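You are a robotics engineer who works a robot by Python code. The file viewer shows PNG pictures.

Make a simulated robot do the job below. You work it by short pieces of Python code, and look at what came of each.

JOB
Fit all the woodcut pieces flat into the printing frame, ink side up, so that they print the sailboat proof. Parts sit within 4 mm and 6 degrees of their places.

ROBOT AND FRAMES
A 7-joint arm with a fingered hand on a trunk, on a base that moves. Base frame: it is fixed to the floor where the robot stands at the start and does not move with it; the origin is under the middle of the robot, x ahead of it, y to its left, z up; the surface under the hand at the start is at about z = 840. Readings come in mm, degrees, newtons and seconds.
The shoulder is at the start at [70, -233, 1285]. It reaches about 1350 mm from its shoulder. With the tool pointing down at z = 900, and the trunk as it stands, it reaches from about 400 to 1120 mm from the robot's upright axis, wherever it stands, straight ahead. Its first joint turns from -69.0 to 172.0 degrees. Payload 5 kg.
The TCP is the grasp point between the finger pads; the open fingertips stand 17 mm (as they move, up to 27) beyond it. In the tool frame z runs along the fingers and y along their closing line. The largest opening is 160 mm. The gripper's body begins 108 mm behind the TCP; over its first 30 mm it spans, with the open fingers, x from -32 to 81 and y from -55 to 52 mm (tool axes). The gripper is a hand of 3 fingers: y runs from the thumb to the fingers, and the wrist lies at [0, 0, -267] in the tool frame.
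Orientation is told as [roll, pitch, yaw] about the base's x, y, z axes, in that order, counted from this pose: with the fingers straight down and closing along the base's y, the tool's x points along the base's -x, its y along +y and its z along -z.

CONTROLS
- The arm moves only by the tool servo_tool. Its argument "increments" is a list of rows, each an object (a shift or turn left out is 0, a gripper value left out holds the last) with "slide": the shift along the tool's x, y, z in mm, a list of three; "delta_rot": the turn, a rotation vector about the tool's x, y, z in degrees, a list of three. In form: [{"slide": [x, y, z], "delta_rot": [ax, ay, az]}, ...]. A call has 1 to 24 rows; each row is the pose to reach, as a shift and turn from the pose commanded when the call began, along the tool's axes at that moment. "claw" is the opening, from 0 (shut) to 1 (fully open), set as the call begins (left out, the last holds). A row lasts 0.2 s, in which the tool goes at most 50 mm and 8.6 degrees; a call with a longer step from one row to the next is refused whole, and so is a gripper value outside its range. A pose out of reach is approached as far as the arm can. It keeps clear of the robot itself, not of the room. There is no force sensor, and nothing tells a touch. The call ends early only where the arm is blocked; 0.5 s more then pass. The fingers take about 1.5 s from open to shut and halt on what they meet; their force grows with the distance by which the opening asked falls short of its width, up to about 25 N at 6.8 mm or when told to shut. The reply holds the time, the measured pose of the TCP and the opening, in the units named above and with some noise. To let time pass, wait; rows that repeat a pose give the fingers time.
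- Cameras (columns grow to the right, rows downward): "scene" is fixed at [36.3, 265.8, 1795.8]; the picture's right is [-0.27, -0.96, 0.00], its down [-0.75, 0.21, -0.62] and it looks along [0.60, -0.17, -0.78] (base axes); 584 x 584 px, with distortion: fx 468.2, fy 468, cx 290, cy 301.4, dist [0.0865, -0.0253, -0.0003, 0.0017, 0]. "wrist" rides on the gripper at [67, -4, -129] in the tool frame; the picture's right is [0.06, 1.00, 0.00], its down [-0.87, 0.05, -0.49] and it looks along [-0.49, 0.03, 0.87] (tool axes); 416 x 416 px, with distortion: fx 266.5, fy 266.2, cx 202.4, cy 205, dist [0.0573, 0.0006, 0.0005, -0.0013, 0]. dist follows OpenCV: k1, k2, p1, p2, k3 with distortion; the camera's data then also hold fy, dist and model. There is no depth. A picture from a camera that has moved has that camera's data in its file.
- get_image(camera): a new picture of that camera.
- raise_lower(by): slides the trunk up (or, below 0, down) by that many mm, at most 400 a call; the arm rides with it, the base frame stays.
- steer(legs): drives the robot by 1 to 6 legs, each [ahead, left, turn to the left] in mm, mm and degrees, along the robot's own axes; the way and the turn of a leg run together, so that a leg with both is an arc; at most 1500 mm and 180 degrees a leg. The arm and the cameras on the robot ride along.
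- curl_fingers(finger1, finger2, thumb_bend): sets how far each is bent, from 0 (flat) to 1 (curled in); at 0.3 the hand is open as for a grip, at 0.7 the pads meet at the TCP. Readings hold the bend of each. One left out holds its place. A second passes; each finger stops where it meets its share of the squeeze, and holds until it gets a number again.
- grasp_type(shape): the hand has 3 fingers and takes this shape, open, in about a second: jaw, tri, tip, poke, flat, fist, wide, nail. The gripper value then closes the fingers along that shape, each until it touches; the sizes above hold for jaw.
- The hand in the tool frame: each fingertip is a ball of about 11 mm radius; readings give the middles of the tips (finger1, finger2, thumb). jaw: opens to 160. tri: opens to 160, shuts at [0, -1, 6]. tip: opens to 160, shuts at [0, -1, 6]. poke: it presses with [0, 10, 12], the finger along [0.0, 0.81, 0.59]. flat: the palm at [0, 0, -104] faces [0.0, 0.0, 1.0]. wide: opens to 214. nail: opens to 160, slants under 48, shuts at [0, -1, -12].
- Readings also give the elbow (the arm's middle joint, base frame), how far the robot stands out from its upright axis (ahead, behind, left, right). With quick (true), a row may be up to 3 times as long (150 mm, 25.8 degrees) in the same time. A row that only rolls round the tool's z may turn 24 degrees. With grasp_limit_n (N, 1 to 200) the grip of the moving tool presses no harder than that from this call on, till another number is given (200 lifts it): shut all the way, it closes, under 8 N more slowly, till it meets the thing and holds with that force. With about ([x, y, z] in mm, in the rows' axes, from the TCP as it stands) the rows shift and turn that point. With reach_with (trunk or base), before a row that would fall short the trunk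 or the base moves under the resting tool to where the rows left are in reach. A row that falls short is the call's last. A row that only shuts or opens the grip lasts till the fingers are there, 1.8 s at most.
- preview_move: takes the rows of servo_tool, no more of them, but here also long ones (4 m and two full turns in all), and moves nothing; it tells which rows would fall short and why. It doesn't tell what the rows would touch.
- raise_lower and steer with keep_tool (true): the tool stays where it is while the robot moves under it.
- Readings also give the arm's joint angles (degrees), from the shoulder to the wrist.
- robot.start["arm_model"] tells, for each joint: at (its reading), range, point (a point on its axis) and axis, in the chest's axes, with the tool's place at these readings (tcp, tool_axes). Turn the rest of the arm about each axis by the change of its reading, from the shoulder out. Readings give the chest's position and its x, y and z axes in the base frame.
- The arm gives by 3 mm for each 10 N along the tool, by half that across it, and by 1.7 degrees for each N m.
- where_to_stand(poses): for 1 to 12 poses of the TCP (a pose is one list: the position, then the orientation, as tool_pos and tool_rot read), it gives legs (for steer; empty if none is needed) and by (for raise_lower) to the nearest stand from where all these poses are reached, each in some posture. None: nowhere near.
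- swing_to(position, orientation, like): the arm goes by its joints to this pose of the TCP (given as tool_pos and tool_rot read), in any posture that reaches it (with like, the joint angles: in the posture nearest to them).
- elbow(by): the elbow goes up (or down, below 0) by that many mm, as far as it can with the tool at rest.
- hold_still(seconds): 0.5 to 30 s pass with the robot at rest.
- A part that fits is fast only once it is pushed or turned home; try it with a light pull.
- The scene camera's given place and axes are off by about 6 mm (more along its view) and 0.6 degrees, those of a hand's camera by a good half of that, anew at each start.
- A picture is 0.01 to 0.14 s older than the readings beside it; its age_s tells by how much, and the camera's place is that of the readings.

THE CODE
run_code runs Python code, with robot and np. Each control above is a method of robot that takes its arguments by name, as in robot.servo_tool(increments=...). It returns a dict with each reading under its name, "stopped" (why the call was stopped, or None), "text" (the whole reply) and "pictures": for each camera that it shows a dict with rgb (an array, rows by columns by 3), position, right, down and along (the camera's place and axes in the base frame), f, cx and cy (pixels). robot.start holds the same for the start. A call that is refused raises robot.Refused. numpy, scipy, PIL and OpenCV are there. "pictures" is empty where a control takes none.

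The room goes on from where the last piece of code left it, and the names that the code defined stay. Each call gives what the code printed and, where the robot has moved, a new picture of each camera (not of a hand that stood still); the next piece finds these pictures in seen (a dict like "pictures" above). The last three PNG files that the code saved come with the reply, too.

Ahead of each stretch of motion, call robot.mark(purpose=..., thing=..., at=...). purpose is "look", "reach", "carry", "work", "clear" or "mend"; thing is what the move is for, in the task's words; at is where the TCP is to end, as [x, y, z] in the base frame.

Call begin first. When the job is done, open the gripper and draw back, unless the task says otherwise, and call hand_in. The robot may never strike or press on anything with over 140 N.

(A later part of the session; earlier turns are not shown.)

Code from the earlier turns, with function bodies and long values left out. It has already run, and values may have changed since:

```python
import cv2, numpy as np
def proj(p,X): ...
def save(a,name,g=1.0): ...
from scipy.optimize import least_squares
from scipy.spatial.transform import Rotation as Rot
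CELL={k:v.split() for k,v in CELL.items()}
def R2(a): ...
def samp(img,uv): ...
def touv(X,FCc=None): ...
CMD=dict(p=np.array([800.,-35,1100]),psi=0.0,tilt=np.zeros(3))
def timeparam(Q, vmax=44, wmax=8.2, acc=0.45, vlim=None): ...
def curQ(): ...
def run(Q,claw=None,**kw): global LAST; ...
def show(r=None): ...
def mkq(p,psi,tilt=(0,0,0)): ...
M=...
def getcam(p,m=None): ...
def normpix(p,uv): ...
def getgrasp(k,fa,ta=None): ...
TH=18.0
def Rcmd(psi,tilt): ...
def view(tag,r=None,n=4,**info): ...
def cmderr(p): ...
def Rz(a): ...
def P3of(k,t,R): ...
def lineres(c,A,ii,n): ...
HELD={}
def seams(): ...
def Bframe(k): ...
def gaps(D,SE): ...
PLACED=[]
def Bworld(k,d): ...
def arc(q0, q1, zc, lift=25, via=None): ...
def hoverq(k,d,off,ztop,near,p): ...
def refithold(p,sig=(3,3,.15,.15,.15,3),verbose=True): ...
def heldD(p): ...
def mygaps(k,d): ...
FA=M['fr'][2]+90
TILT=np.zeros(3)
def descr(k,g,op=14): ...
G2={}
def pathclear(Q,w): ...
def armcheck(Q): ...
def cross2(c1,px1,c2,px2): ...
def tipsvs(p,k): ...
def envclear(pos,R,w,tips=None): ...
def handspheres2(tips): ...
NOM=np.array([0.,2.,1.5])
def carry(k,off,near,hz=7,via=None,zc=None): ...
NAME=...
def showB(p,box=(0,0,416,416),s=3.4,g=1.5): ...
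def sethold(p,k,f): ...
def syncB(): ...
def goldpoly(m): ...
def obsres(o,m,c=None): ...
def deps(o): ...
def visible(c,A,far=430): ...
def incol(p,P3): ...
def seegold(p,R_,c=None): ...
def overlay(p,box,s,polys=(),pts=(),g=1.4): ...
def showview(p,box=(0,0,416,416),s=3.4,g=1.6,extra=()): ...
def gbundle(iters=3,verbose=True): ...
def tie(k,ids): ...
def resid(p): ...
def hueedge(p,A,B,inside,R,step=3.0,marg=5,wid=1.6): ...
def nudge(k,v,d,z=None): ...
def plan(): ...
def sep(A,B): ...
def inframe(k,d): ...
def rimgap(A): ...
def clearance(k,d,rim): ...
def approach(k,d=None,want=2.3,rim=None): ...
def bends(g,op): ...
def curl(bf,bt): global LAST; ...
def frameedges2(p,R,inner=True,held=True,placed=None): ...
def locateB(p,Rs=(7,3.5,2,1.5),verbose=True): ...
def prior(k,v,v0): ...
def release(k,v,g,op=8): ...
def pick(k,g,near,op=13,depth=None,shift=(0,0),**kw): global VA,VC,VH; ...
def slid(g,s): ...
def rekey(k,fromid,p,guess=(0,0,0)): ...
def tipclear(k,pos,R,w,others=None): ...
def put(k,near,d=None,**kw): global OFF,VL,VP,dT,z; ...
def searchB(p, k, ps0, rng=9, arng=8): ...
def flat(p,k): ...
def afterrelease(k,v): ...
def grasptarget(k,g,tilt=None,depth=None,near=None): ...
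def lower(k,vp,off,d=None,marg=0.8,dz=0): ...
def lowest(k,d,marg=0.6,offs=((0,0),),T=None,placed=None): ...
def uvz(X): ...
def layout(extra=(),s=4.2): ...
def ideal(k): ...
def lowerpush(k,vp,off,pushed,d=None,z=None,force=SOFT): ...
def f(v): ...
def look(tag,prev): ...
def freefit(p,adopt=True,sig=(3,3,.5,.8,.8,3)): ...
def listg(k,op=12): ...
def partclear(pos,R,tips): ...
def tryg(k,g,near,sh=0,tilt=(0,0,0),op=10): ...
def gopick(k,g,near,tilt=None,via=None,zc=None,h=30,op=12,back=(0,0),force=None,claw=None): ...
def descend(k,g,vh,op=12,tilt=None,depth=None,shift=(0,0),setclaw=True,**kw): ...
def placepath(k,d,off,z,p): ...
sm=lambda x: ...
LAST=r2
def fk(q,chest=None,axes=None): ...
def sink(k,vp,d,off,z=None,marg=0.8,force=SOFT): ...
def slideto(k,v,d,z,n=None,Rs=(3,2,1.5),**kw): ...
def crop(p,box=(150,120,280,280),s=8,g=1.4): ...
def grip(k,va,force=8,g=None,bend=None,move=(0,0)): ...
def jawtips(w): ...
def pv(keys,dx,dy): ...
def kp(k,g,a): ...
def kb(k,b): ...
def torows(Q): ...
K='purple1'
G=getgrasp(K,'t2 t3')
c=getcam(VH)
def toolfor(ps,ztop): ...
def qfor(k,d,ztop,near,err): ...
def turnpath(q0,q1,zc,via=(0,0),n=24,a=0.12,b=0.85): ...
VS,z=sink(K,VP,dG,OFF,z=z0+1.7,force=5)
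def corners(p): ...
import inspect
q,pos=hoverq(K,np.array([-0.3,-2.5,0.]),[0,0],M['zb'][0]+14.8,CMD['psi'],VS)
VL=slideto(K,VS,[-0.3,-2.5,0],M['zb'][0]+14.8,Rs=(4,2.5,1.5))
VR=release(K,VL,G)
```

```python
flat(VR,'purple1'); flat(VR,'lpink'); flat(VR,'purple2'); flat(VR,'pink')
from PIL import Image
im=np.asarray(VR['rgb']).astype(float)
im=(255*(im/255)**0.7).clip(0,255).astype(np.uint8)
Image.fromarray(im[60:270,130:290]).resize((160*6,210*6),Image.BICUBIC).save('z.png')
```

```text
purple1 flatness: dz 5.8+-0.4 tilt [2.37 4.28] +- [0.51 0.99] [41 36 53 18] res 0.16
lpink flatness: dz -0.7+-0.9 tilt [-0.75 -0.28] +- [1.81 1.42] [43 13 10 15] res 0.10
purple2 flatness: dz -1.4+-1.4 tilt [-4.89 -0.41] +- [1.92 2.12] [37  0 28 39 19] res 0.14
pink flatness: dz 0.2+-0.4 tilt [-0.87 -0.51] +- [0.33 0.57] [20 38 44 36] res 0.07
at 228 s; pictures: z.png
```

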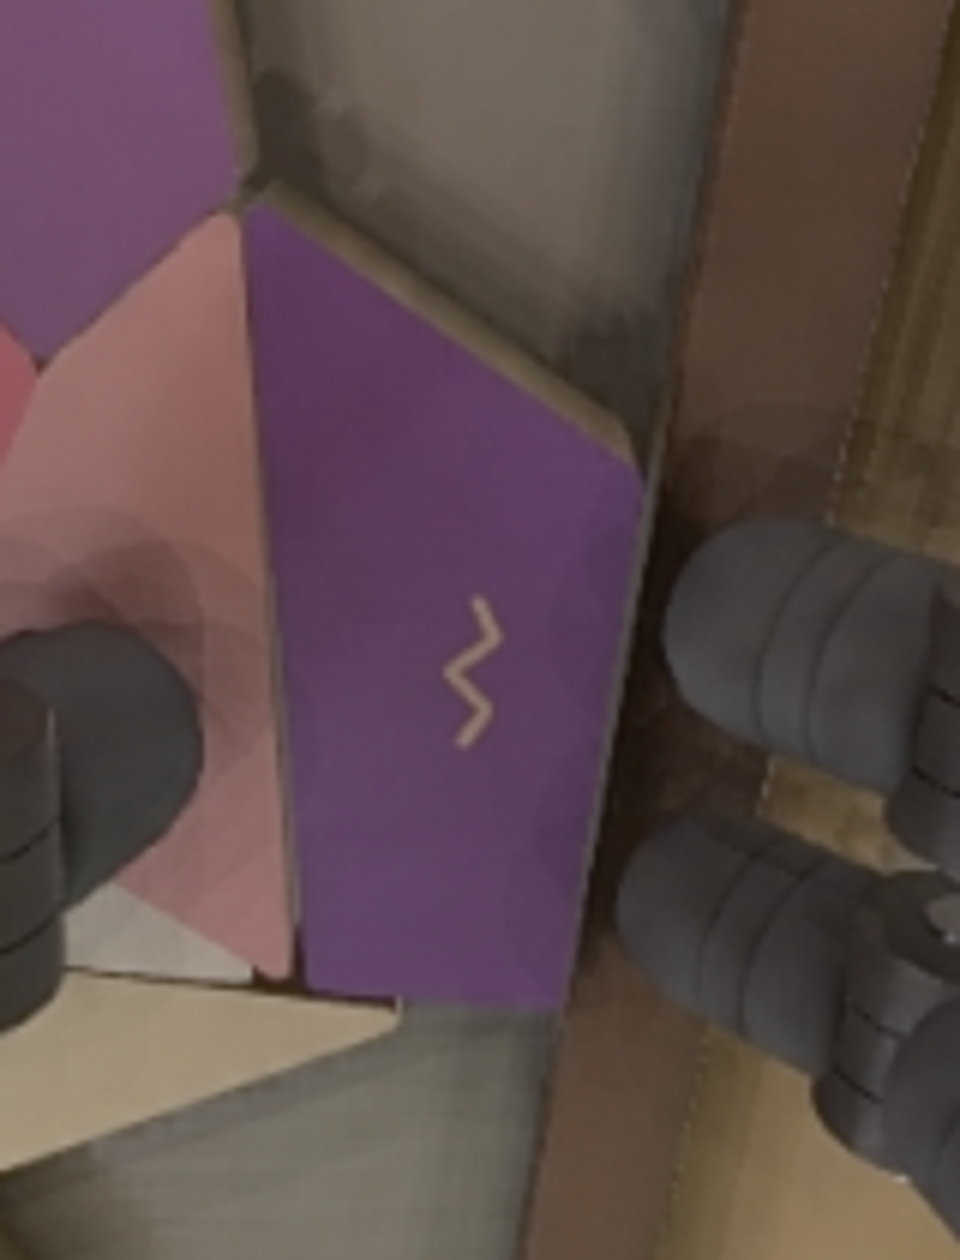

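```python
def chromafit(p,k,t,R,fun,sig=(3,3,4,5,5,5),Rs=(3,2,1.5),verbose=True,edges=None):
    # edges: half level of a chroma measure between the inside and its nearest outside minimum
    c=getcam(p); v=np.zeros(6); sig=np.array(sig,float); img=fun(np.asarray(p['rgb'],float))[:,:,None]
    mk=lambda v:(t+v[:3],Rot.from_rotvec(np.radians(v[3:])).as_matrix()@R)
    for Rr in Rs:
        P3=P3of(k,*mk(v)); cuv=proj(c,P3.mean(0)); E=[]; ts=np.arange(-Rr-1.5,Rr+1.5,0.1)
        for i in range(len(P3)):
            if edges is not None and i not in edges: continue
            A,B=P3[i],P3[(i+1)%len(P3)]; a,b=proj(c,A),proj(c,B); L=np.linalg.norm(b-a)
            if L<8: continue
            tt=(b-a)/L; nn=np.array([tt[1],-tt[0]]); nn*=np.sign(nn@((a+b)/2-cuv))
            q=proj(c,A+np.linspace(3.5/L,1-3.5/L,int(L/2))[:,None]*(B-A)); g=q[:,None,:]+ts[None,:,None]*nn
            pr=((samp(img,g)+samp(img,g+.7*tt)+samp(img,g-.7*tt))/3)[...,0]
            for j in range(len(q)):
                f=pr[j]; hi=f[:8].mean(); lo=f.min()
                if hi-lo<10: continue
                m=np.argmax(f<(hi+lo)/2)
                if m>0: E.append((i,*(q[j]+(ts[m-1]+0.1*(f[m-1]-(hi+lo)/2)/(f[m-1]-f[m]))*nn)))
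        E=np.array(E); ii=E[:,0].astype(int); n=normpix(c,E[:,1:]); w=1/np.sqrt(np.maximum(1,np.bincount(ii)[ii]/12))/0.35
        for it in range(3):
            rr=lineres(c,P3of(k,*mk(v)),ii,n); ww=w/np.sqrt(1+(rr/(0.25*Rr if it else Rr))**2)
            r=least_squares(lambda v:np.r_[lineres(c,P3of(k,*mk(v)),ii,n)*ww,v/sig],v); v=r.x
    rr=lineres(c,P3of(k,*mk(v)),ii,n)
    if verbose: print(k,'v',v.round(2),'sd',np.sqrt(np.diag(np.linalg.inv(r.jac.T@r.jac))).round(2),np.bincount(ii),'res %.2f'%np.median(np.abs(rr)))
    return mk(v),E
ps=M['B_purple1']
(tt,RR),E=chromafit(VR,'purple1',np.r_[ps[:2],M['zb'][0]],Rz(ps[2]),lambda a:a[...,2]-a[...,1])
print(uvz(P3of('purple1',tt,RR)).round(1))
# cross-section of the far edge
c=getcam(VR); P3=P3of('purple1',np.r_[ps[:2],M['zb'][0]],Rz(ps[2])); print(proj(c,P3).round(1))
print(np.asarray(VR['rgb'])[180,226:242].astype(int).tolist())
print(np.asarray(VR['rgb'])[200,172:186].astype(int).tolist())
```

```text
Traceback (most recent call last):
  File "code151", line 27, in <module>
    (tt,RR),E=chromafit(VR,'purple1',np.r_[ps[:2],M['zb'][0]],Rz(ps[2]),lambda a:a[...,2]-a[...,1])
              ~~~~~~~~~^^^^^^^^^^^^^^^^^^^^^^^^^^^^^^^^^^^^^^^^^^^^^^^^^^^^^^^^^^^^^^^^^^^^^^^^^^^^
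  File "code151", line 13, in chromafit
    pr=((samp(img,g)+samp(img,g+.7*tt)+samp(img,g-.7*tt))/3)[...,0]
         ~~~~^^^^^^^
  File "code5", line 7, in samp
    return np.stack([map_coordinates(img[...,c].astype(np.float32),[u[:,1],u[:,0]],order=1,mode='nearest') for c in range(3)],-1).reshape(sh+(3,))
                                     ~~~^^^^^^^
IndexError: index 1 is out of bounds for axis 2 with size 1
at 228 s; pictures: none, as the robot has not moved
```

```python
ps=M['B_purple1']
src=inspect.getsource(chromafit).replace("fun(np.asarray(p['rgb'],float))[:,:,None]","np.repeat(fun(np.asarray(p['rgb'],float))[:,:,None],3,2)")
exec(src)
(tt,RR),E=chromafit(VR,'purple1',np.r_[ps[:2],M['zb'][0]],Rz(ps[2]),lambda a:a[...,2]-a[...,1])
print(uvz(P3of('purple1',tt,RR)).round(1))
c=getcam(VR); P3=P3of('purple1',np.r_[ps[:2],M['zb'][0]],Rz(ps[2])); print(proj(c,P3).round(1))
print(np.asarray(VR['rgb'])[180,226:242].astype(int).tolist())
print(np.asarray(VR['rgb'])[200,172:186].astype(int).tolist())
```

```text
purple1 v [ 0.03 -0.07  0.2  -1.01  1.21 -0.34] sd [0.09 0.11 0.41 0.48 0.91 0.13] [45 41 67 21] res 0.08
[[  3.2  89.   18. ]
 [-59.   88.1  17.5]
 [-80.2  48.8  18.4]
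 [  3.7  59.7  18.8]]
[[223.5 227.7]
 [236.8 138.5]
 [169.4  91.1]
 [181.2 224.7]]
[[57, 34, 60], [55, 32, 58], [54, 32, 57], [51, 31, 53], [48, 32, 48], [50, 39, 46], [43, 36, 36], [12, 6, 4], [12, 6, 3], [13, 8, 5], [16, 11, 8], [15, 10, 7], [15, 9, 6], [15, 9, 6], [17, 10, 6], [19, 11, 7]]
[[112, 72, 69], [112, 72, 68], [111, 70, 66], [114, 74, 71], [110, 76, 72], [78, 55, 51], [74, 56, 59], [63, 43, 58], [61, 38, 62], [62, 38, 66], [62, 38, 66], [63, 39, 67], [63, 38, 67], [64, 39, 67]]
at 228 s; pictures: none, as the robot has not moved
```

```python
M['B_purple1']=np.r_[tt[:2],np.degrees(np.arctan2(RR[1,0],RR[0,0]))]; print(Bframe('purple1'))
K='dpurple'; G=G2[K][12]; print(G); print(descr(K,G)); print(inframe(K,np.zeros(3)).round(1)); print(mygaps(K,np.zeros(3)))
```

```text
[-0.98 -1.19  0.8 ]
{'fe': (4, 3), 'te': 1, 's': np.float64(0.7848868252757424), 'al': np.float64(-1.6589925916580546), 'a': (np.float64(18.95621617016699), np.float64(-27.220033993368403)), 'm': np.float64(9.116791390574154), 'w': np.float64(36.31203024474782), 'c': array([-0.75,  2.  ]), 'y': array([ 0.67, -0.74]), 'phi': np.float64(131.99999999999997), 'slack': 0}
dpurple  F k1-t3/r1-k1 T c1-c2 s 1 a [ 19. -27.] at -2 m 9.1 w 36 | pick 135 (82.3, 'casing') (99, None) | place 132 (20.9, 'stand')
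[[ -58.7   89.6]
 [ -99.7   89.6]
 [-119.6   70. ]
 [-119.6   40.5]
 [ -80.4   50.5]]
[('rim', [1.2, 1.2]), ('rim', [1.3, 1.3]), ('rim', [1.4, 1.4]), ('purple2', [0.9, 1.9]), ('purple1', [1.0, 0.4])]
at 228 s; pictures: none, as the robot has not moved
```

```python
from PIL import ImageDraw
def drawlayout(extra={},box=(-130,20,130,100),s=6):
    W,H=int((box[2]-box[0])*s),int((box[3]-box[1])*s); im=Image.new('RGB',(W,H),'white'); d=ImageDraw.Draw(im)
    px=lambda P:[((x-box[0])*s,(box[3]-y)*s) for x,y in P]
    hw,hh=M['fd'][0]/2,M['fd'][1]/2
    d.polygon(px([(-120.95,-90.85),(120.95,-90.85),(120.95,90.85),(-120.95,90.85)]),outline='brown')
    for n in PLACED: 
        P=inframe(n,Bframe(n)); d.polygon(px(P),fill=(210,210,210),outline='black'); d.text(px([P.mean(0)])[0],n,fill='black')
    for n,dd in extra.items():
        P=inframe(n,np.array(dd,float)); d.polygon(px(P),outline='red'); d.text(px([P.mean(0)])[0],n,fill='red')
        for c_,p_ in zip(CELL[n],P): d.text(px([p_])[0],c_,fill='blue')
    return im
drawlayout({k:(0,0,0) for k in ['dpurple','lorange','magenta','yellow']},box=(-130,0,130,100)).save('lay.png')
for k in ['lorange','magenta','yellow']:
    print(k,CELL[k],inframe(k,np.zeros(3)).round(1).tolist(),mygaps(k,np.zeros(3)))
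    listg(k)
```

```text
lorange ['s1', 'j1', 'j2', 's2'] [[75.8, 61.3], [25.3, 43.0], [44.2, 12.4], [93.3, 45.1]] [('orange', [2.3, 1.3]), ('cream', [2.8, 1.6])]
P  lorange  F s1-j1 T j2-s2 s 0 a [0 0] at 14 m 9.6 w 30 | pick 116 (21.9, 'back') (25.4, 'magenta') | place -70 (42.9, 'stand')
P  lorange  F j2-s2 T s1-j1 s 0 a [0 0] at 14 m 10.7 w 30 | pick -51 (24.3, 'back') (30.3, 'magenta') | place 124 (43.8, 'stand')
P  lorange  F j1-j2 T s2-s1 s -4 a [0 0] at 15 m 2.9 w 55 | pick 217 (28.3, 'back') (16.0, 'magenta') | place 32 (87.4, 'stand')
0 lorange  F j2-s2/j1-j2 T s1-j1 s -8 a [ 46. -46.] at -32 m 10.8 w 33 | pick -96 (17.2, 'back') (43.6, 'magenta') | place 78 (49.4, 'stand') slack 0
1 lorange  F j2-s2/j1-j2 T s1-j1 s -9 a [ 43. -49.] at -29 m 9.7 w 31 | pick -93 (17.3, 'back') (45.0, 'magenta') | place 81 (47.1, 'stand') slack 0
magenta ['t1', 't2', 'm1', 'j1', 's1'] [[71.4, 89.6], [5.2, 89.6], [5.2, 75.5], [24.9, 43.6], [75.5, 62.0]] [('rim', [1.2, 1.2]), ('purple1', [2.0, 1.8]), ('cream', [1.6, 0.3])]
P  magenta  F t1-t2 T j1-s1 s 0 a [0 0] at 20 m 12.0 w 41 | pick 196 (-15.8, 'stand') (21.8, 'lorange') | place -90 (6.6, 'stand')
P  magenta  F j1-s1 T t1-t2 s 0 a [0 0] at 20 m 8.0 w 41 | pick 36 (-18.8, 'stand') (22.0, 'lorange') | place 110 (6.4, 'stand')
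0 magenta  F t2-m1/t1-t2 T j1-s1 s 14 a [ 51. -39.] at 19 m 5.1 w 43 | pick 235 (-2.9, 'stand') (34.7, 'lorange') | place -51 (15.0, 'stand') slack 0
1 magenta  F t2-m1/t1-t2 T j1-s1 s 13 a [ 48. -42.] at 22 m 3.9 w 44 | pick 238 (-1.0, 'stand') (37.9, 'lorange') | place -48 (16.3, 'stand') slack 0
2 magenta  F j1-s1/m1-j1 T t1-t2 s -3 a [ 50. -29.] at -30 m 6.3 w 44 | pick -14 (-17.0, 'stand') (8.7, 'lorange') | place 60 (35.1, 'stand') slack 0
3 magenta  F j1-s1/m1-j1 T t1-t2 s -4 a [ 47. -32.] at -27 m 7.7 w 43 | pick -11 (-18.1, 'stand') (7.9, 'lorange') | place 63 (32.2, 'stand') slack 0
4 magenta  F j1-s1/m1-j1 T t1-t2 s -4 a [ 44. -35.] at -24 m 9.1 w 42 | pick -8 (-19.0, 'stand') (6.5, 'lorange') | place 66 (29.3, 'stand') slack 0
5 magenta  F j1-s1/m1-j1 T t1-t2 s -5 a [ 41. -38.] at -21 m 10.4 w 40 | pick -5 (-19.2, 'stand') (5.1, 'lorange') | place 69 (26.0, 'stand') slack 0
6 magenta  F j1-s1/m1-j1 T t1-t2 s -6 a [ 38. -41.] at -18 m 10.3 w 40 | pick -2 (-19.5, 'stand') (3.8, 'lorange') | place 72 (22.4, 'stand') slack 0
7 magenta  F j1-s1/m1-j1 T t1-t2 s -6 a [ 35. -44.] at -15 m 9.0 w 39 | pick 1 (-19.5, 'stand') (2.7, 'lorange') | place 75 (19.0, 'stand') slack 0
8 magenta  F j1-s1/m1-j1 T t1-t2 s -7 a [ 32. -47.] at -12 m 7.7 w 39 | pick 4 (-19.5, 'stand') (1.9, 'lorange') | place 78 (15.8, 'stand') slack 0
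9 magenta  F j1-s1/m1-j1 T t1-t2 s -8 a [ 29. -50.] at -9 m 6.3 w 39 | pick 7 (-19.5, 'stand') (1.4, 'lorange') | place 81 (12.9, 'stand') slack 0
yellow ['TL', 't1', 's1', 's2', 'l1'] [[119.6, 89.6], [72.1, 89.6], [76.3, 61.9], [94.1, 45.4], [119.6, 40.5]] [('rim', [1.2, 1.2]), ('rim', [1.4, 1.4]), ('orange', [1.9, 2.3])]
P  yellow   F l1-TL T t1-s1 s 1 a [0 0] at 8 m 7.1 w 44 | pick 58 (84.3, 'back') (99, None) | place 180 (59.3, 'stand')
P  yellow   F TL-t1 T s2-l1 s 0 a [0 0] at 11 m 6.4 w 45 | pick 148 (78.1, 'back') (99, None) | place -90 (51.0, 'stand')
0 yellow   F TL-t1/l1-TL T s1-s2 s 3 a [ 51. -39.] at -9 m 5.5 w 40 | pick 97 (74.9, 'back') (99, None) | place 219 (47.0, 'stand') slack 0
1 yellow   F TL-t1/l1-TL T s1-s2 s 2 a [ 48. -42.] at -6 m 8.0 w 39 | pick 100 (75.7, 'back') (99, None) | place 222 (47.7, 'stand') slack 0
2 yellow   F TL-t1/l1-TL T s1-s2 s 1 a [ 45. -45.] at -3 m 10.4 w 39 | pick 103 (76.6, 'back') (99, None) | place 225 (48.8, 'stand') slack 0
3 yellow   F TL-t1/l1-TL T s1-s2 s 0 a [ 42. -48.] at 0 m 9.8 w 39 | pick 106 (77.7, 'back') (99, None) | place 228 (50.2, 'stand') slack 0
4 yellow   F TL-t1/l1-TL T s1-s2 s -1 a [ 39. -51.] at 3 m 8.6 w 39 | pick 109 (79.0, 'back') (99, None) | place 231 (51.9, 'stand') slack 0
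5 yellow   F s1-s2/t1-s1 T l1-TL s -7 a [ 30. -10.] at 18 m 3.7 w 44 | pick 256 (80.4, 'back') (99, None) | place 18 (57.0, 'stand') slack 8
at 228 s; pictures: lay.png
```

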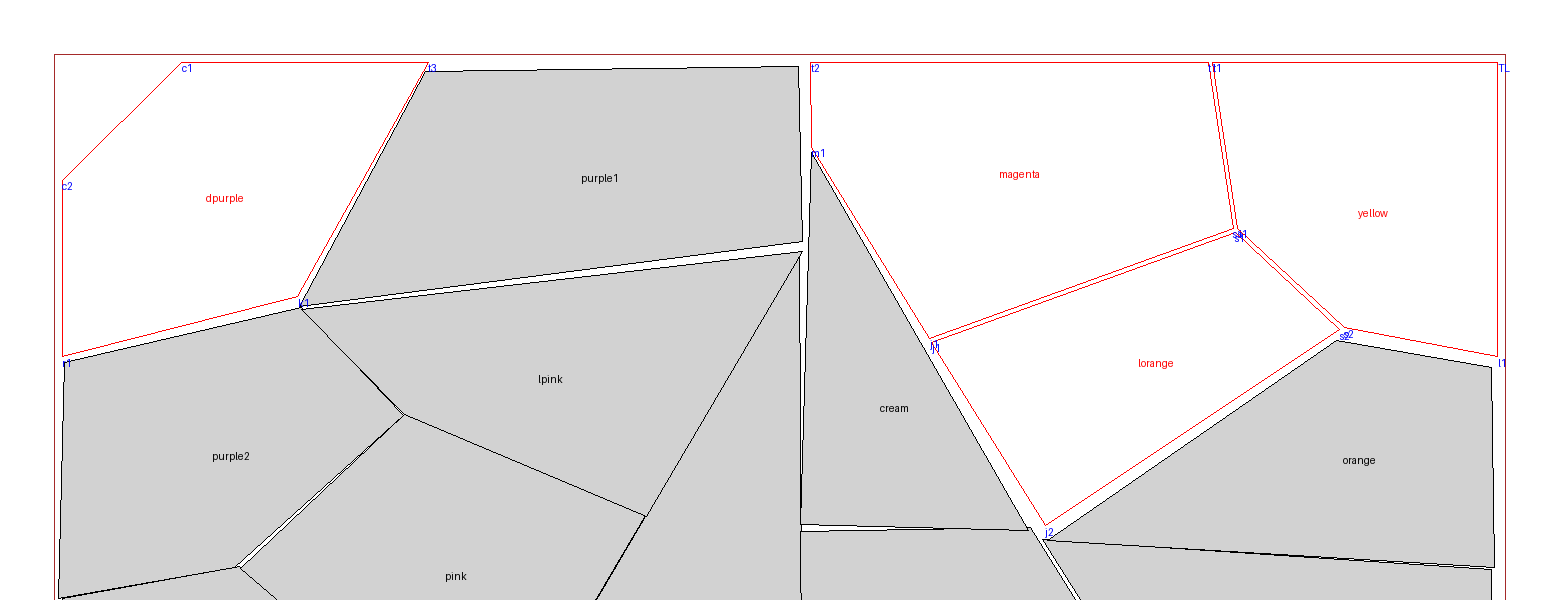

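```python
K='lorange'; G=getgrasp(K,'j2 s2'); print(descr(K,G))
pos,R,psi=grasptarget(K,G,near=FA-51); print(pos,touv(pos),psi-FA, 'now',touv(curQ()[:3]),curQ())
tp=np.array(LAST['fingertips'])
for via in [(-40,-70),(-60,-90),(-60,-110),(-80,-80),(-100,-90)]:
    q1=mkq(pos+[0,0,28],psi,TILT); q1[:2]+=-np.array([0,2]); q0=curQ(); zc=max(q0[2]+42,q1[2]+25)
    Q=timeparam(arc(q0,q1,zc,via=R2(FA-90)@via))
    cl=[envclear(q[:3],Rcmd(q[3],q[4:]),0,tp) for q in Q]
    print(via,len(Q),[round(c[0]) for c in cl],armcheck(Q)[0])
```

```text
lorange  F j2-s2 T s1-j1 s 0 a [0 0] at 14 m 10.7 w 30 | pick -51 (24.1, 'back') (30.1, 'magenta') | place 124 (43.8, 'stand')
[641.62 507.88 863.29] [-426.22  175.07] -50.74047093959783 now [-31.57  70.82] [693.48 103.   879.95 -64.88   0.35  -0.1    0.  ]
(-40, -70) 13 [12, 25, 36, 42, 44, 43, 37, 37, 56, 84, 56, 28, 25] (56, 'back')
(-60, -90) 13 [12, 28, 42, 53, 60, 62, 58, 61, 77, 97, 63, 29, 25] (56, 'back')
(-60, -110) 14 [12, 30, 48, 62, 72, 79, 79, 75, 81, 91, 98, 62, 29, 25] (56, 'back')
(-80, -80) 13 [12, 26, 37, 45, 51, 53, 51, 59, 81, 100, 64, 29, 25] (56, 'back')
(-100, -90) 14 [12, 26, 38, 47, 55, 60, 62, 65, 84, 104, 101, 63, 29, 25] (56, 'back')
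at 228 s; pictures: none, as the robot has not moved
```

```python
VH=gopick(K,G,FA-51,via=R2(FA-90)@np.array([-60,-85]))
print(M['T_lorange'],touv(M['T_lorange'][:2]),M['T_magenta'],touv(M['T_magenta'][:2]))
save(showview(VH,s=2.6),'a.png')
```

```text
13 rows; clear (12.0, 'stand') phi -51 (56, 'back')
t 232.0 pos [642.4, 504.3, 893.4] err [ 0.78 -1.58  2.11] [-0.31  0.06 -0.26] w 41.3 tips [[15.2, 32.6, 6.8], [-14.9, 31.5, 6.2], [-0.4, -31.4, 4.9]] 
  q [104.3, -17.4, -109.1, 86.9, -67.5, 14.7, 134.1] elbow uv [-48.34  23.14] 1403.9 chest [65.5, 131.6, 1285.8]
['magenta', 'lorange'] [-1.48 -0.15  0.71 -0.06  0.   -0.02] [ 0.92 -0.49  2.25]
[642.49 509.4  117.66] [-427.3   176.45] [659.52 418.6  218.36] [-336.77  158.07]
at 232 s; pictures: scene, wrist, a.png
```

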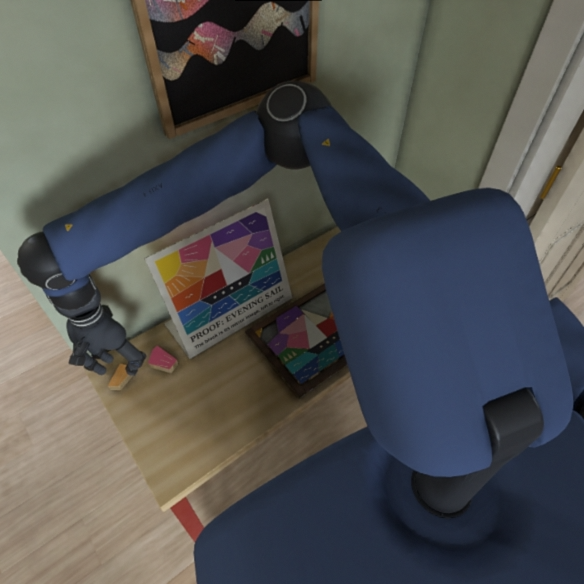

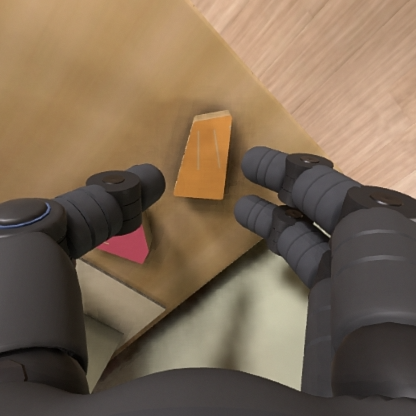

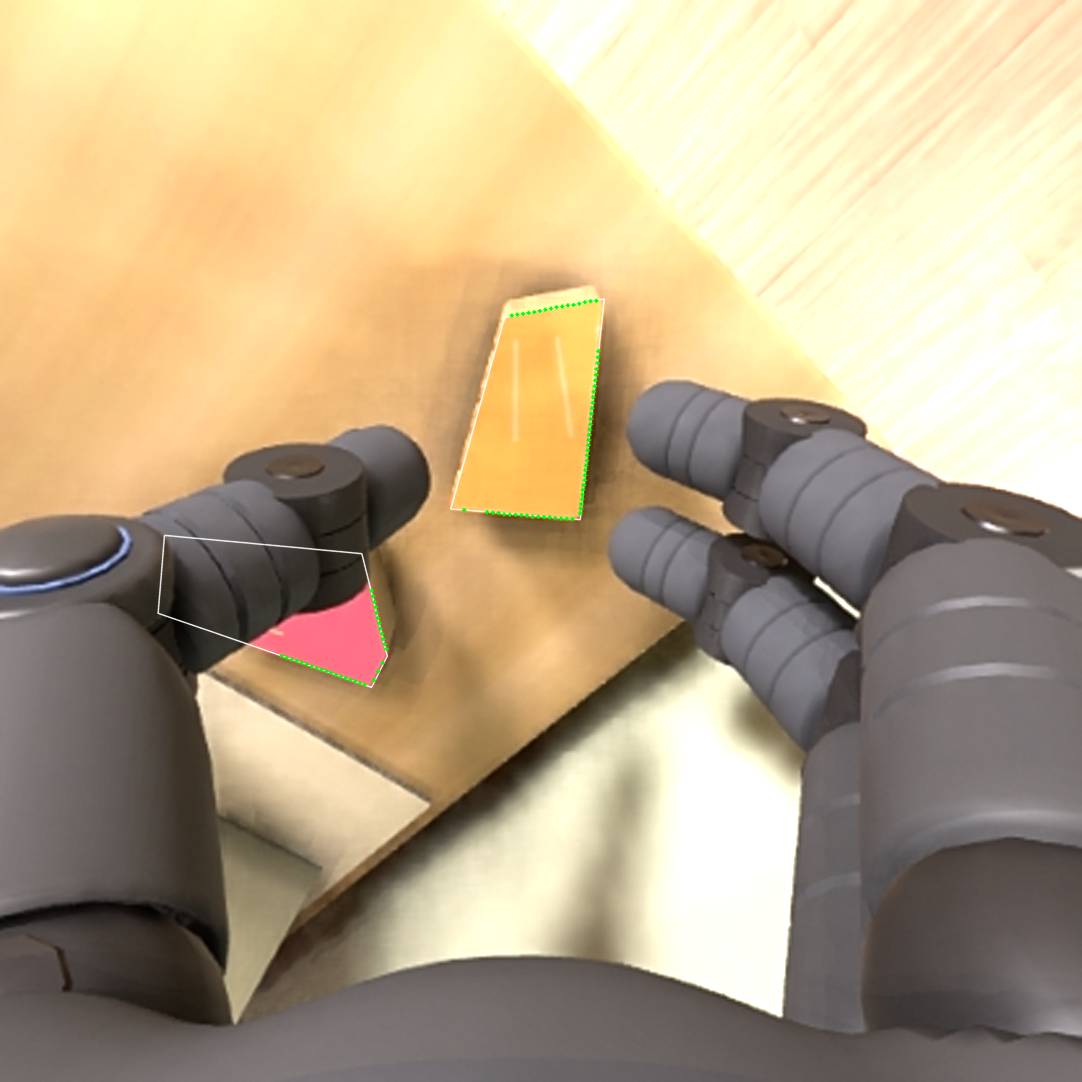

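```python
VA,dep,cl=descend(K,G,VH,op=12,depth=0.5)
save(showview(VA,s=2.6),'a.png')
```

```text
clear (24.3, 'back') (30.2, 'magenta')
t 233.3 w 41.3 jaw err [ 1.29 -0.98  0.04] depth [0.89 0.85 0.2 ] side gaps [5.97 4.97 5.71] cmd err [-1.28  0.51  2.04]
at 233 s; pictures: scene, wrist, a.png
```

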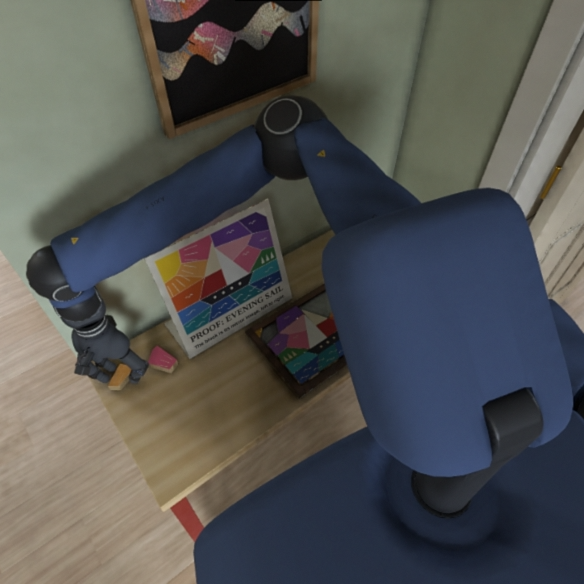

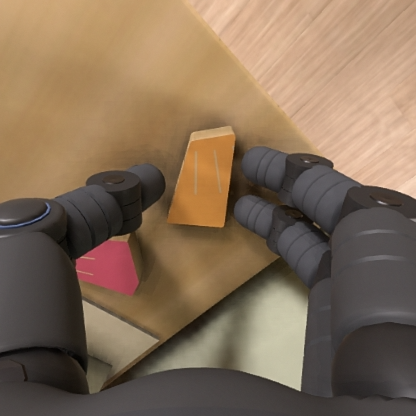

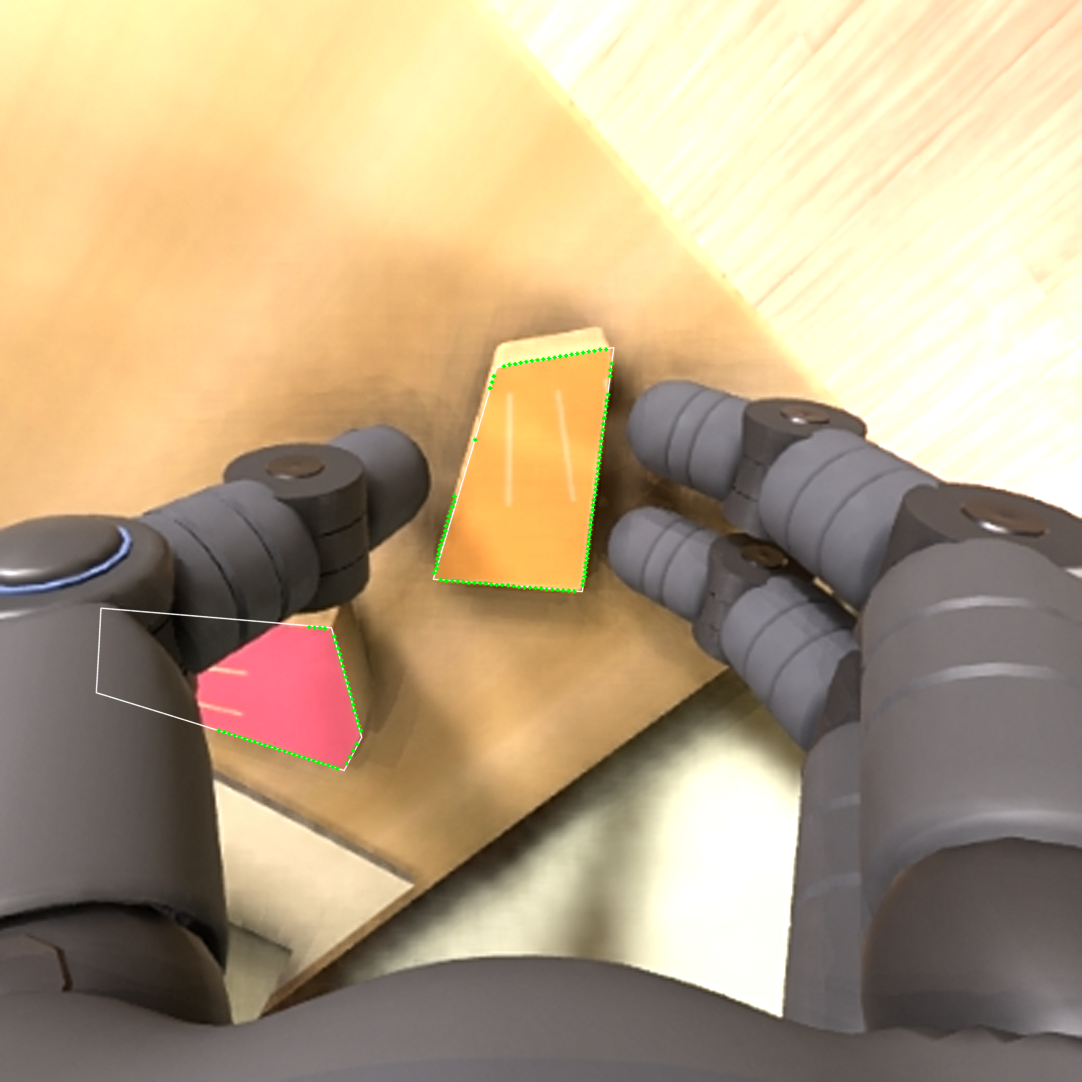

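```python
VC=grip(K,VA,force=6)
save(showB(VC,s=2.6),'a.png')
```

```text
w 26.7 [[15.7, 25.3, 6.8], [-14.9, 24.2, 6.8], [0.1, -24.7, 4.8]] piece moved [ 0.21 -0.28  0.15 -0.15  0.07  0.17] cnt [11 22 17 19] res 0.07 tips in piece [[27.3, -9.3, -1.3], [1.3, -25.4, -1.2], [-13.5, 23.6, -0.8]] ['magenta']
at 234 s; pictures: scene, wrist, a.png
```

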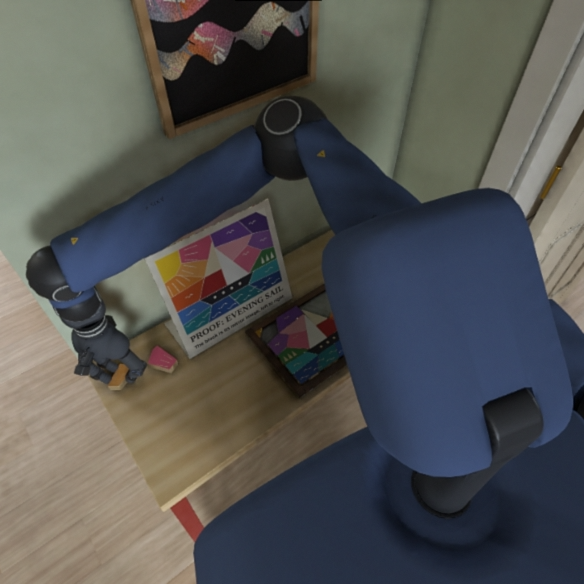

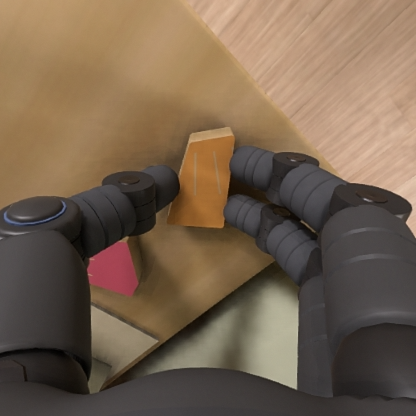

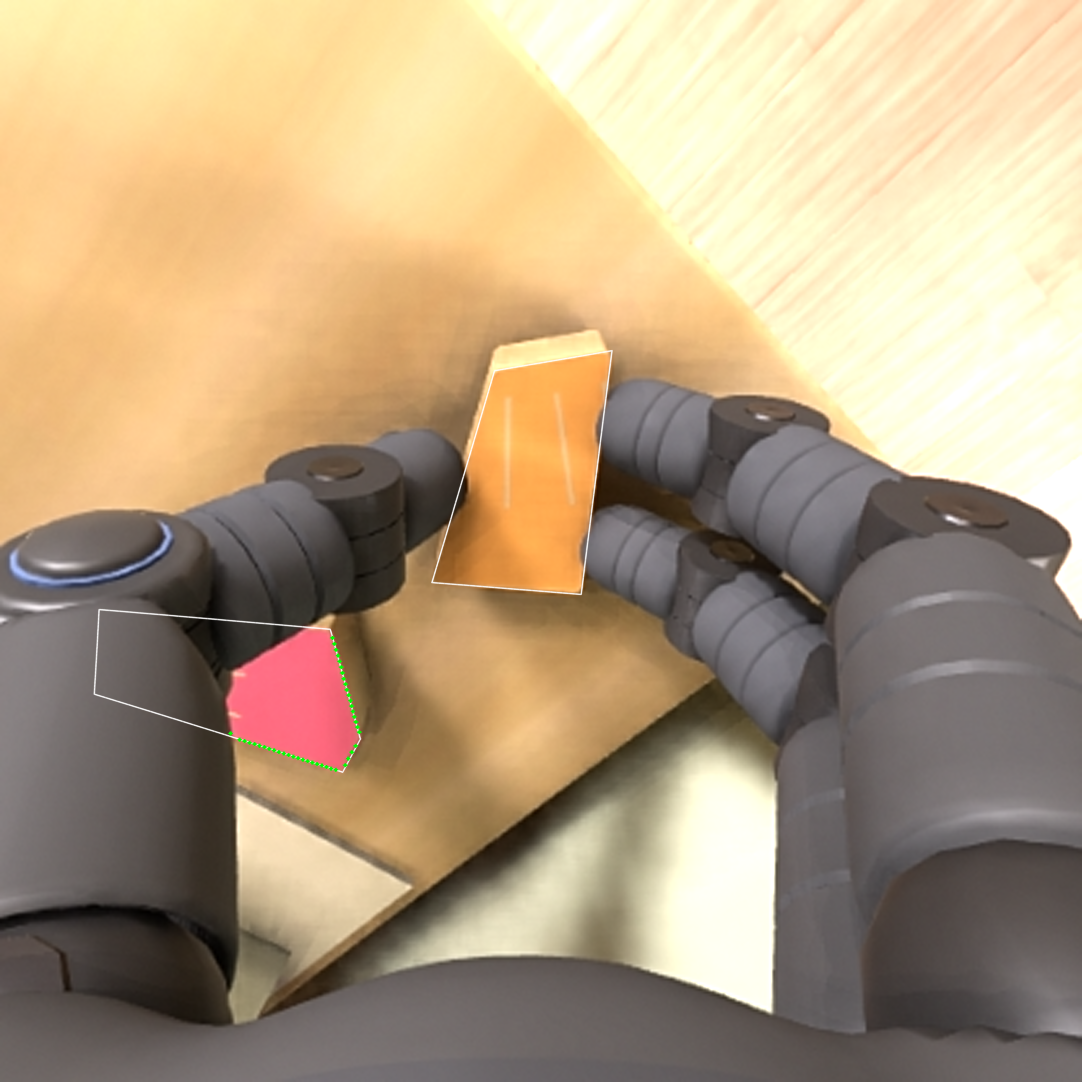

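```python
VH_lor,VA_lor=VH,VA
def snug(k,gap=0.4,wrot=0.15):
    f=lambda d:np.r_[np.concatenate([np.array(g)-gap for n,g in mygaps_raw(k,d) if n!='rim']),wrot*d[2]]
    return least_squares(f,np.zeros(3),diff_step=1e-3,x_scale=1).x
def mygaps_raw(k,d):
    SE=[s for s in seams() if (s[0]==k and (s[1] is None or s[1] in PLACED)) or (s[1]==k and s[0] in PLACED)]
    Dd={n:Bframe(n) for n in PLACED}; Dd[k]=d
    return [((s[1] if s[0]==k else s[0]) or 'rim',g) for s,g in zip(SE,gaps(Dd,SE))]
dG=least_squares(lambda d:np.r_[np.concatenate([g-0.3 for n,g in mygaps_raw(K,d) if n!='rim']),0.5*d[2]],np.zeros(3)+.01).x; print(dG,mygaps(K,dG),ideal(K))
OFF=approach(K,dG,want=3.5); print(lowest(K,dG))
q1,pos=qfor(K,dG+np.r_[OFF,0],M['zb'][0]+TH+7,FA+124,NOM); q0=curQ(); print(q0,q1)
for via,a,b in [((-60,-110),0.1,0.9),((-90,-120),0.08,0.9),((-110,-130),0.08,0.9)]:
    Q=turnpath(q0,q1,q1[2]+20,via=R2(FA-90)@np.array(via),a=a,b=b)
    print(via,[round(envclear(q[:3],Rcmd(q[3],q[4:]),0,HELD['tips'])[0]) for q in Q],armcheck(Q))
    print(np.round([touv(q[:3]) for q in Q]).astype(int).tolist()); print(np.round(Q[:,2]),np.linalg.norm(np.diff(Q[:,:3],axis=0),axis=1).max(),np.abs(np.diff(Q[:,3])).max())
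```

```text
[-0.81 -2.32  0.12] [('orange', [0.7, -0.1]), ('cream', [1.0, -0.4])] [-1.02 -1.02  0.  ]
approach offset [1.04 5.91] clearance 3.6 over rim
(np.float64(877.9517331765494), 'orange')
[641.33 507.1  861.02 -28.29  -0.18   0.14   0.  ] [703.41   8.69 891.98 146.18  -0.35  -0.04   0.  ]
(-60, -110) [28, 32, 39, 54, 62, 58, 59, 66, 78, 92, 102, 108, 109, 106, 99, 89, 77, 66, 55, 49, 46, 45, 46, 45] ((56, 'back'), array([ 123.,   22., -140.,  121.,  -46.,   10.,  -57.]))
[[-426, 175], [-426, 175], [-425, 173], [-421, 163], [-413, 147], [-401, 126], [-385, 101], [-365, 76], [-341, 52], [-312, 30], [-279, 12], [-243, 0], [-204, -8], [-163, -10], [-121, -7], [-79, -1], [-40, 9], [-5, 20], [24, 30], [45, 39], [57, 44], [60, 45], [60, 45], [60, 45]]
[876. 890. 901. 908. 912. 912. 912. 912. 912. 912. 912. 912. 912. 912. 912. 912. 912. 912. 911. 909. 906. 902. 897. 892.] 42.03480958427277 7.7473454820754455
(-90, -120) [28, 32, 43, 62, 69, 71, 76, 84, 94, 106, 115, 119, 119, 114, 105, 94, 81, 68, 56, 49, 46, 45, 46, 45] ((56, 'back'), array([ 122.,   22., -139.,  121.,  -46.,   10.,  -57.]))
[[-426, 175], [-426, 174], [-424, 169], [-421, 156], [-416, 136], [-407, 113], [-395, 87], [-379, 61], [-357, 36], [-331, 15], [-300, -1], [-264, -13], [-224, -18], [-181, -19], [-137, -14], [-93, -6], [-51, 5], [-12, 17], [20, 29], [44, 38], [57, 44], [60, 45], [60, 45], [60, 45]]
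[876. 890. 901. 908. 912. 912. 912. 912. 912. 912. 912. 912. 912. 912. 912. 912. 912. 912. 911. 909. 906. 902. 897. 892.] 45.09599893122261 7.7473454820754455
(-110, -130) [28, 32, 43, 63, 75, 79, 86, 96, 105, 115, 124, 129, 128, 122, 112, 100, 85, 71, 58, 49, 46, 45, 46, 45] ((56, 'back'), array([ 122.,   23., -139.,  121.,  -47.,   10.,  -57.]))
[[-426, 175], [-426, 174], [-425, 169], [-424, 155], [-421, 134], [-415, 109], [-406, 81], [-393, 54], [-374, 28], [-350, 6], [-320, -11], [-284, -23], [-244, -28], [-199, -28], [-153, -22], [-106, -12], [-60, 1], [-19, 14], [16, 27], [42, 37], [57, 43], [60, 45], [60, 45], [60, 45]]
[876. 890. 901. 908. 912. 912. 912. 912. 912. 912. 912. 912. 912. 912. 912. 912. 912. 912. 911. 909. 906. 902. 897. 892.] 48.138436147835435 7.7473454820754455
at 234 s; pictures: none, as the robot has not moved
```

```python
Q=turnpath(q0,q1,q1[2]+20,via=R2(FA-90)@np.array([-50,-95]),a=0.1,b=0.9); Q[0,2]=q0[2]+8; Q[1,2]=q0[2]+22; Q[2,2]=q0[2]+37
print(min(envclear(q[:3],Rcmd(q[3],q[4:]),0,HELD['tips']) for q in Q))
tx=robot.preview_move(increments=torows(Q))['text']; assert tx.startswith('every row'),tx
robot.mark(purpose='carry',thing=NAME[K],at=(pos-[0,0,11]).tolist())
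r=run(Q); show()
VP=view('hover '+K); refithold(VP); locateB(VP); refithold(VP,verbose=False); print('held',heldD(VP),'cmd err',cmderr(VP)[0])
freefit(VP)
print(corners(VP)); print({n:Bframe(n).round(1).tolist() for n in ['cream','orange','redor','purple1','lpink']})
save(showB(VP,(60,0,380,360),3.2),'a.png')
```

```text
(28.1, 'back')
t 240.3 pos [701.2, 9.7, 894.8] err [-2.21  1.01  2.82] [-0.14  0.05  0.02] w 25.9 tips [[14.6, 24.1, 5.5], [-14.6, 24.4, 6.3], [0.1, -24.7, 4.8]] 
  q [114.2, 28.5, -126.5, 120.2, -59.4, 6.8, -59.4] elbow uv [ 347.98 -177.8 ] 1472.5 chest [64.9, 126.3, 1283.9]
in hand: change [-0.07  0.53  0.08  0.08  0.06  0.83] cnt [19 25 10 19] res 0.14
view corr [-0.1  -0.63 -0.05 -0.19 -0.13 -0.22] sd [0.08 0.07 0.16] seen 16 moved {'navy': [-0.4, 0.3, 0.2], 'blue': [-0.4, -0.3, 0.4], 'hull': [0.1, -0.5, 0.1], 'red': [0.5, 0.2, -0.6], 'cream': [0.1, 0.8, 0.1], 'redor': [0.5, -0.1, 0.0], 'orange': [0.4, -0.8, 0.1], 'purple1': [-0.4, -0.1, -0.0]} res 0.12
held (array([-0.65,  2.72,  0.78]), np.float64(26.781372045245803), np.float64(0.20274891791712676)) cmd err [-1.09  1.97  3.16]
free fit [ 0.49 -0.51  1.48  0.37 -1.44 -0.36] +- [0.23 0.16 0.64 0.62 0.69 0.21] res 0.10 [20 25 11 20]
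tips in piece [[27.6, -9.7, -1.3], [1.4, -25.5, -1.4], [-12.8, 23.6, -1.3]]
[[75.0, 64.2, 26.9], [24.7, 45.4, 27.1], [43.9, 15.0, 26.9], [92.6, 48.2, 26.9]]
{'cream': [-2.0, 0.6, -1.8], 'orange': [0.1, -1.3, 1.1], 'redor': [-0.6, -0.6, 0.5], 'purple1': [-1.0, -1.7, 0.8], 'lpink': [-0.3, -1.4, -0.1]}
at 240 s; pictures: scene, wrist, a.png
```

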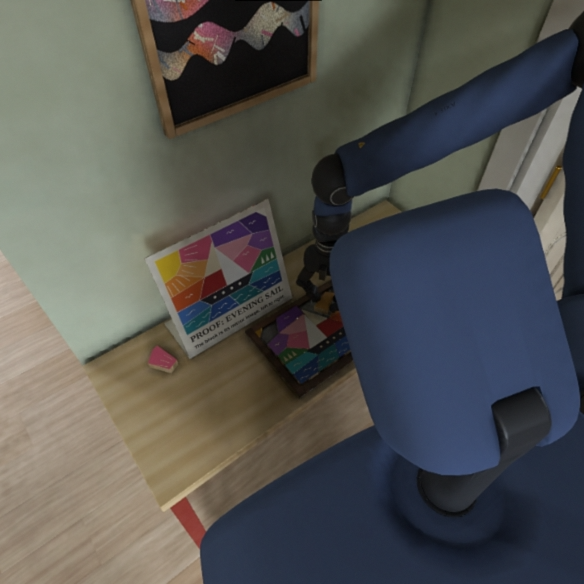

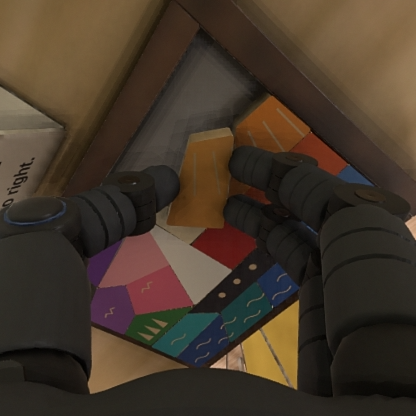

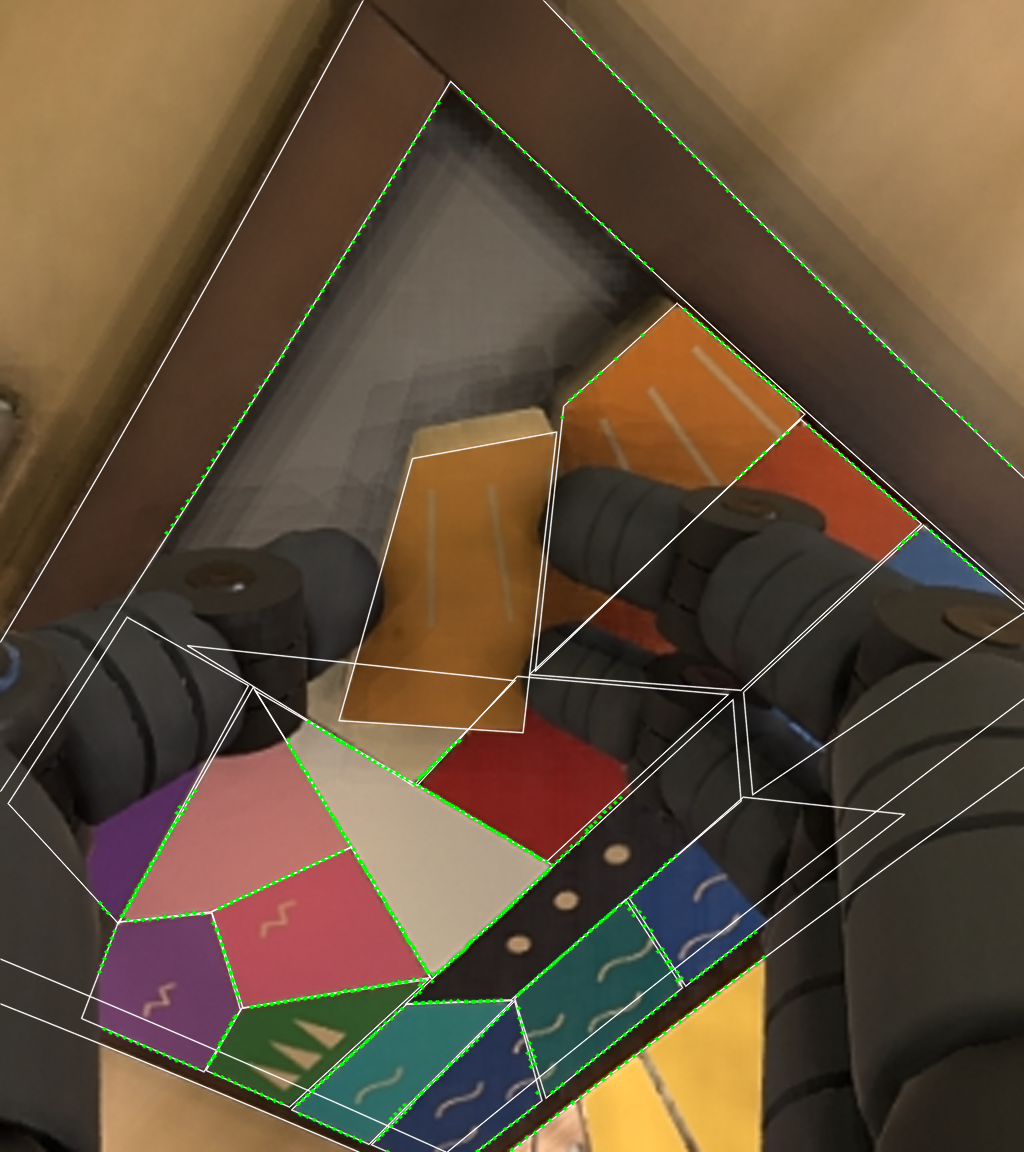

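```python
dG=least_squares(lambda d:np.r_[np.concatenate([g-0.2 for n,g in mygaps_raw(K,d) if n!='rim']),0.5*d[2]],np.zeros(3)+.01).x; print(dG,mygaps(K,dG))
OFF=approach(K,dG,want=3.5)
VS,z=sink(K,VP,dG,OFF,force=4,marg=1.2)
print(corners(VS))
save(showB(VS,(60,0,380,360),3.2),'a.png')
```

```text
[-0.87 -3.    0.2 ] [('orange', [0.6, -0.2]), ('cream', [0.8, -0.4])]
approach offset [1.04 5.91] clearance 3.5 over rim
release height 14.8 (redor)
in hand: change [ 0.25  0.27 -0.05 -0.   -0.02 -0.19] cnt [13 23 13 19] res 0.15
view corr [ 0.46  0.63 -0.63 -0.12 -0.04 -0.17] sd [0.07 0.06 0.15] seen 15 moved {'hull': [0.2, -0.4, 0.2]} res 0.10
t 241.1 w 25.1 held (array([ 0.48,  2.9 , -0.01]), np.float64(15.40939694337817), np.float64(0.2585684799038586)) [('orange', [4.9, 3.8]), ('cream', [5.2, 3.9])] cmd err [-1.62  1.29  3.49]
[[76.2, 64.2, 15.4], [25.7, 45.9, 15.6], [44.6, 15.3, 15.4], [93.7, 48.0, 15.3]]
at 241 s; pictures: scene, wrist, a.png
```

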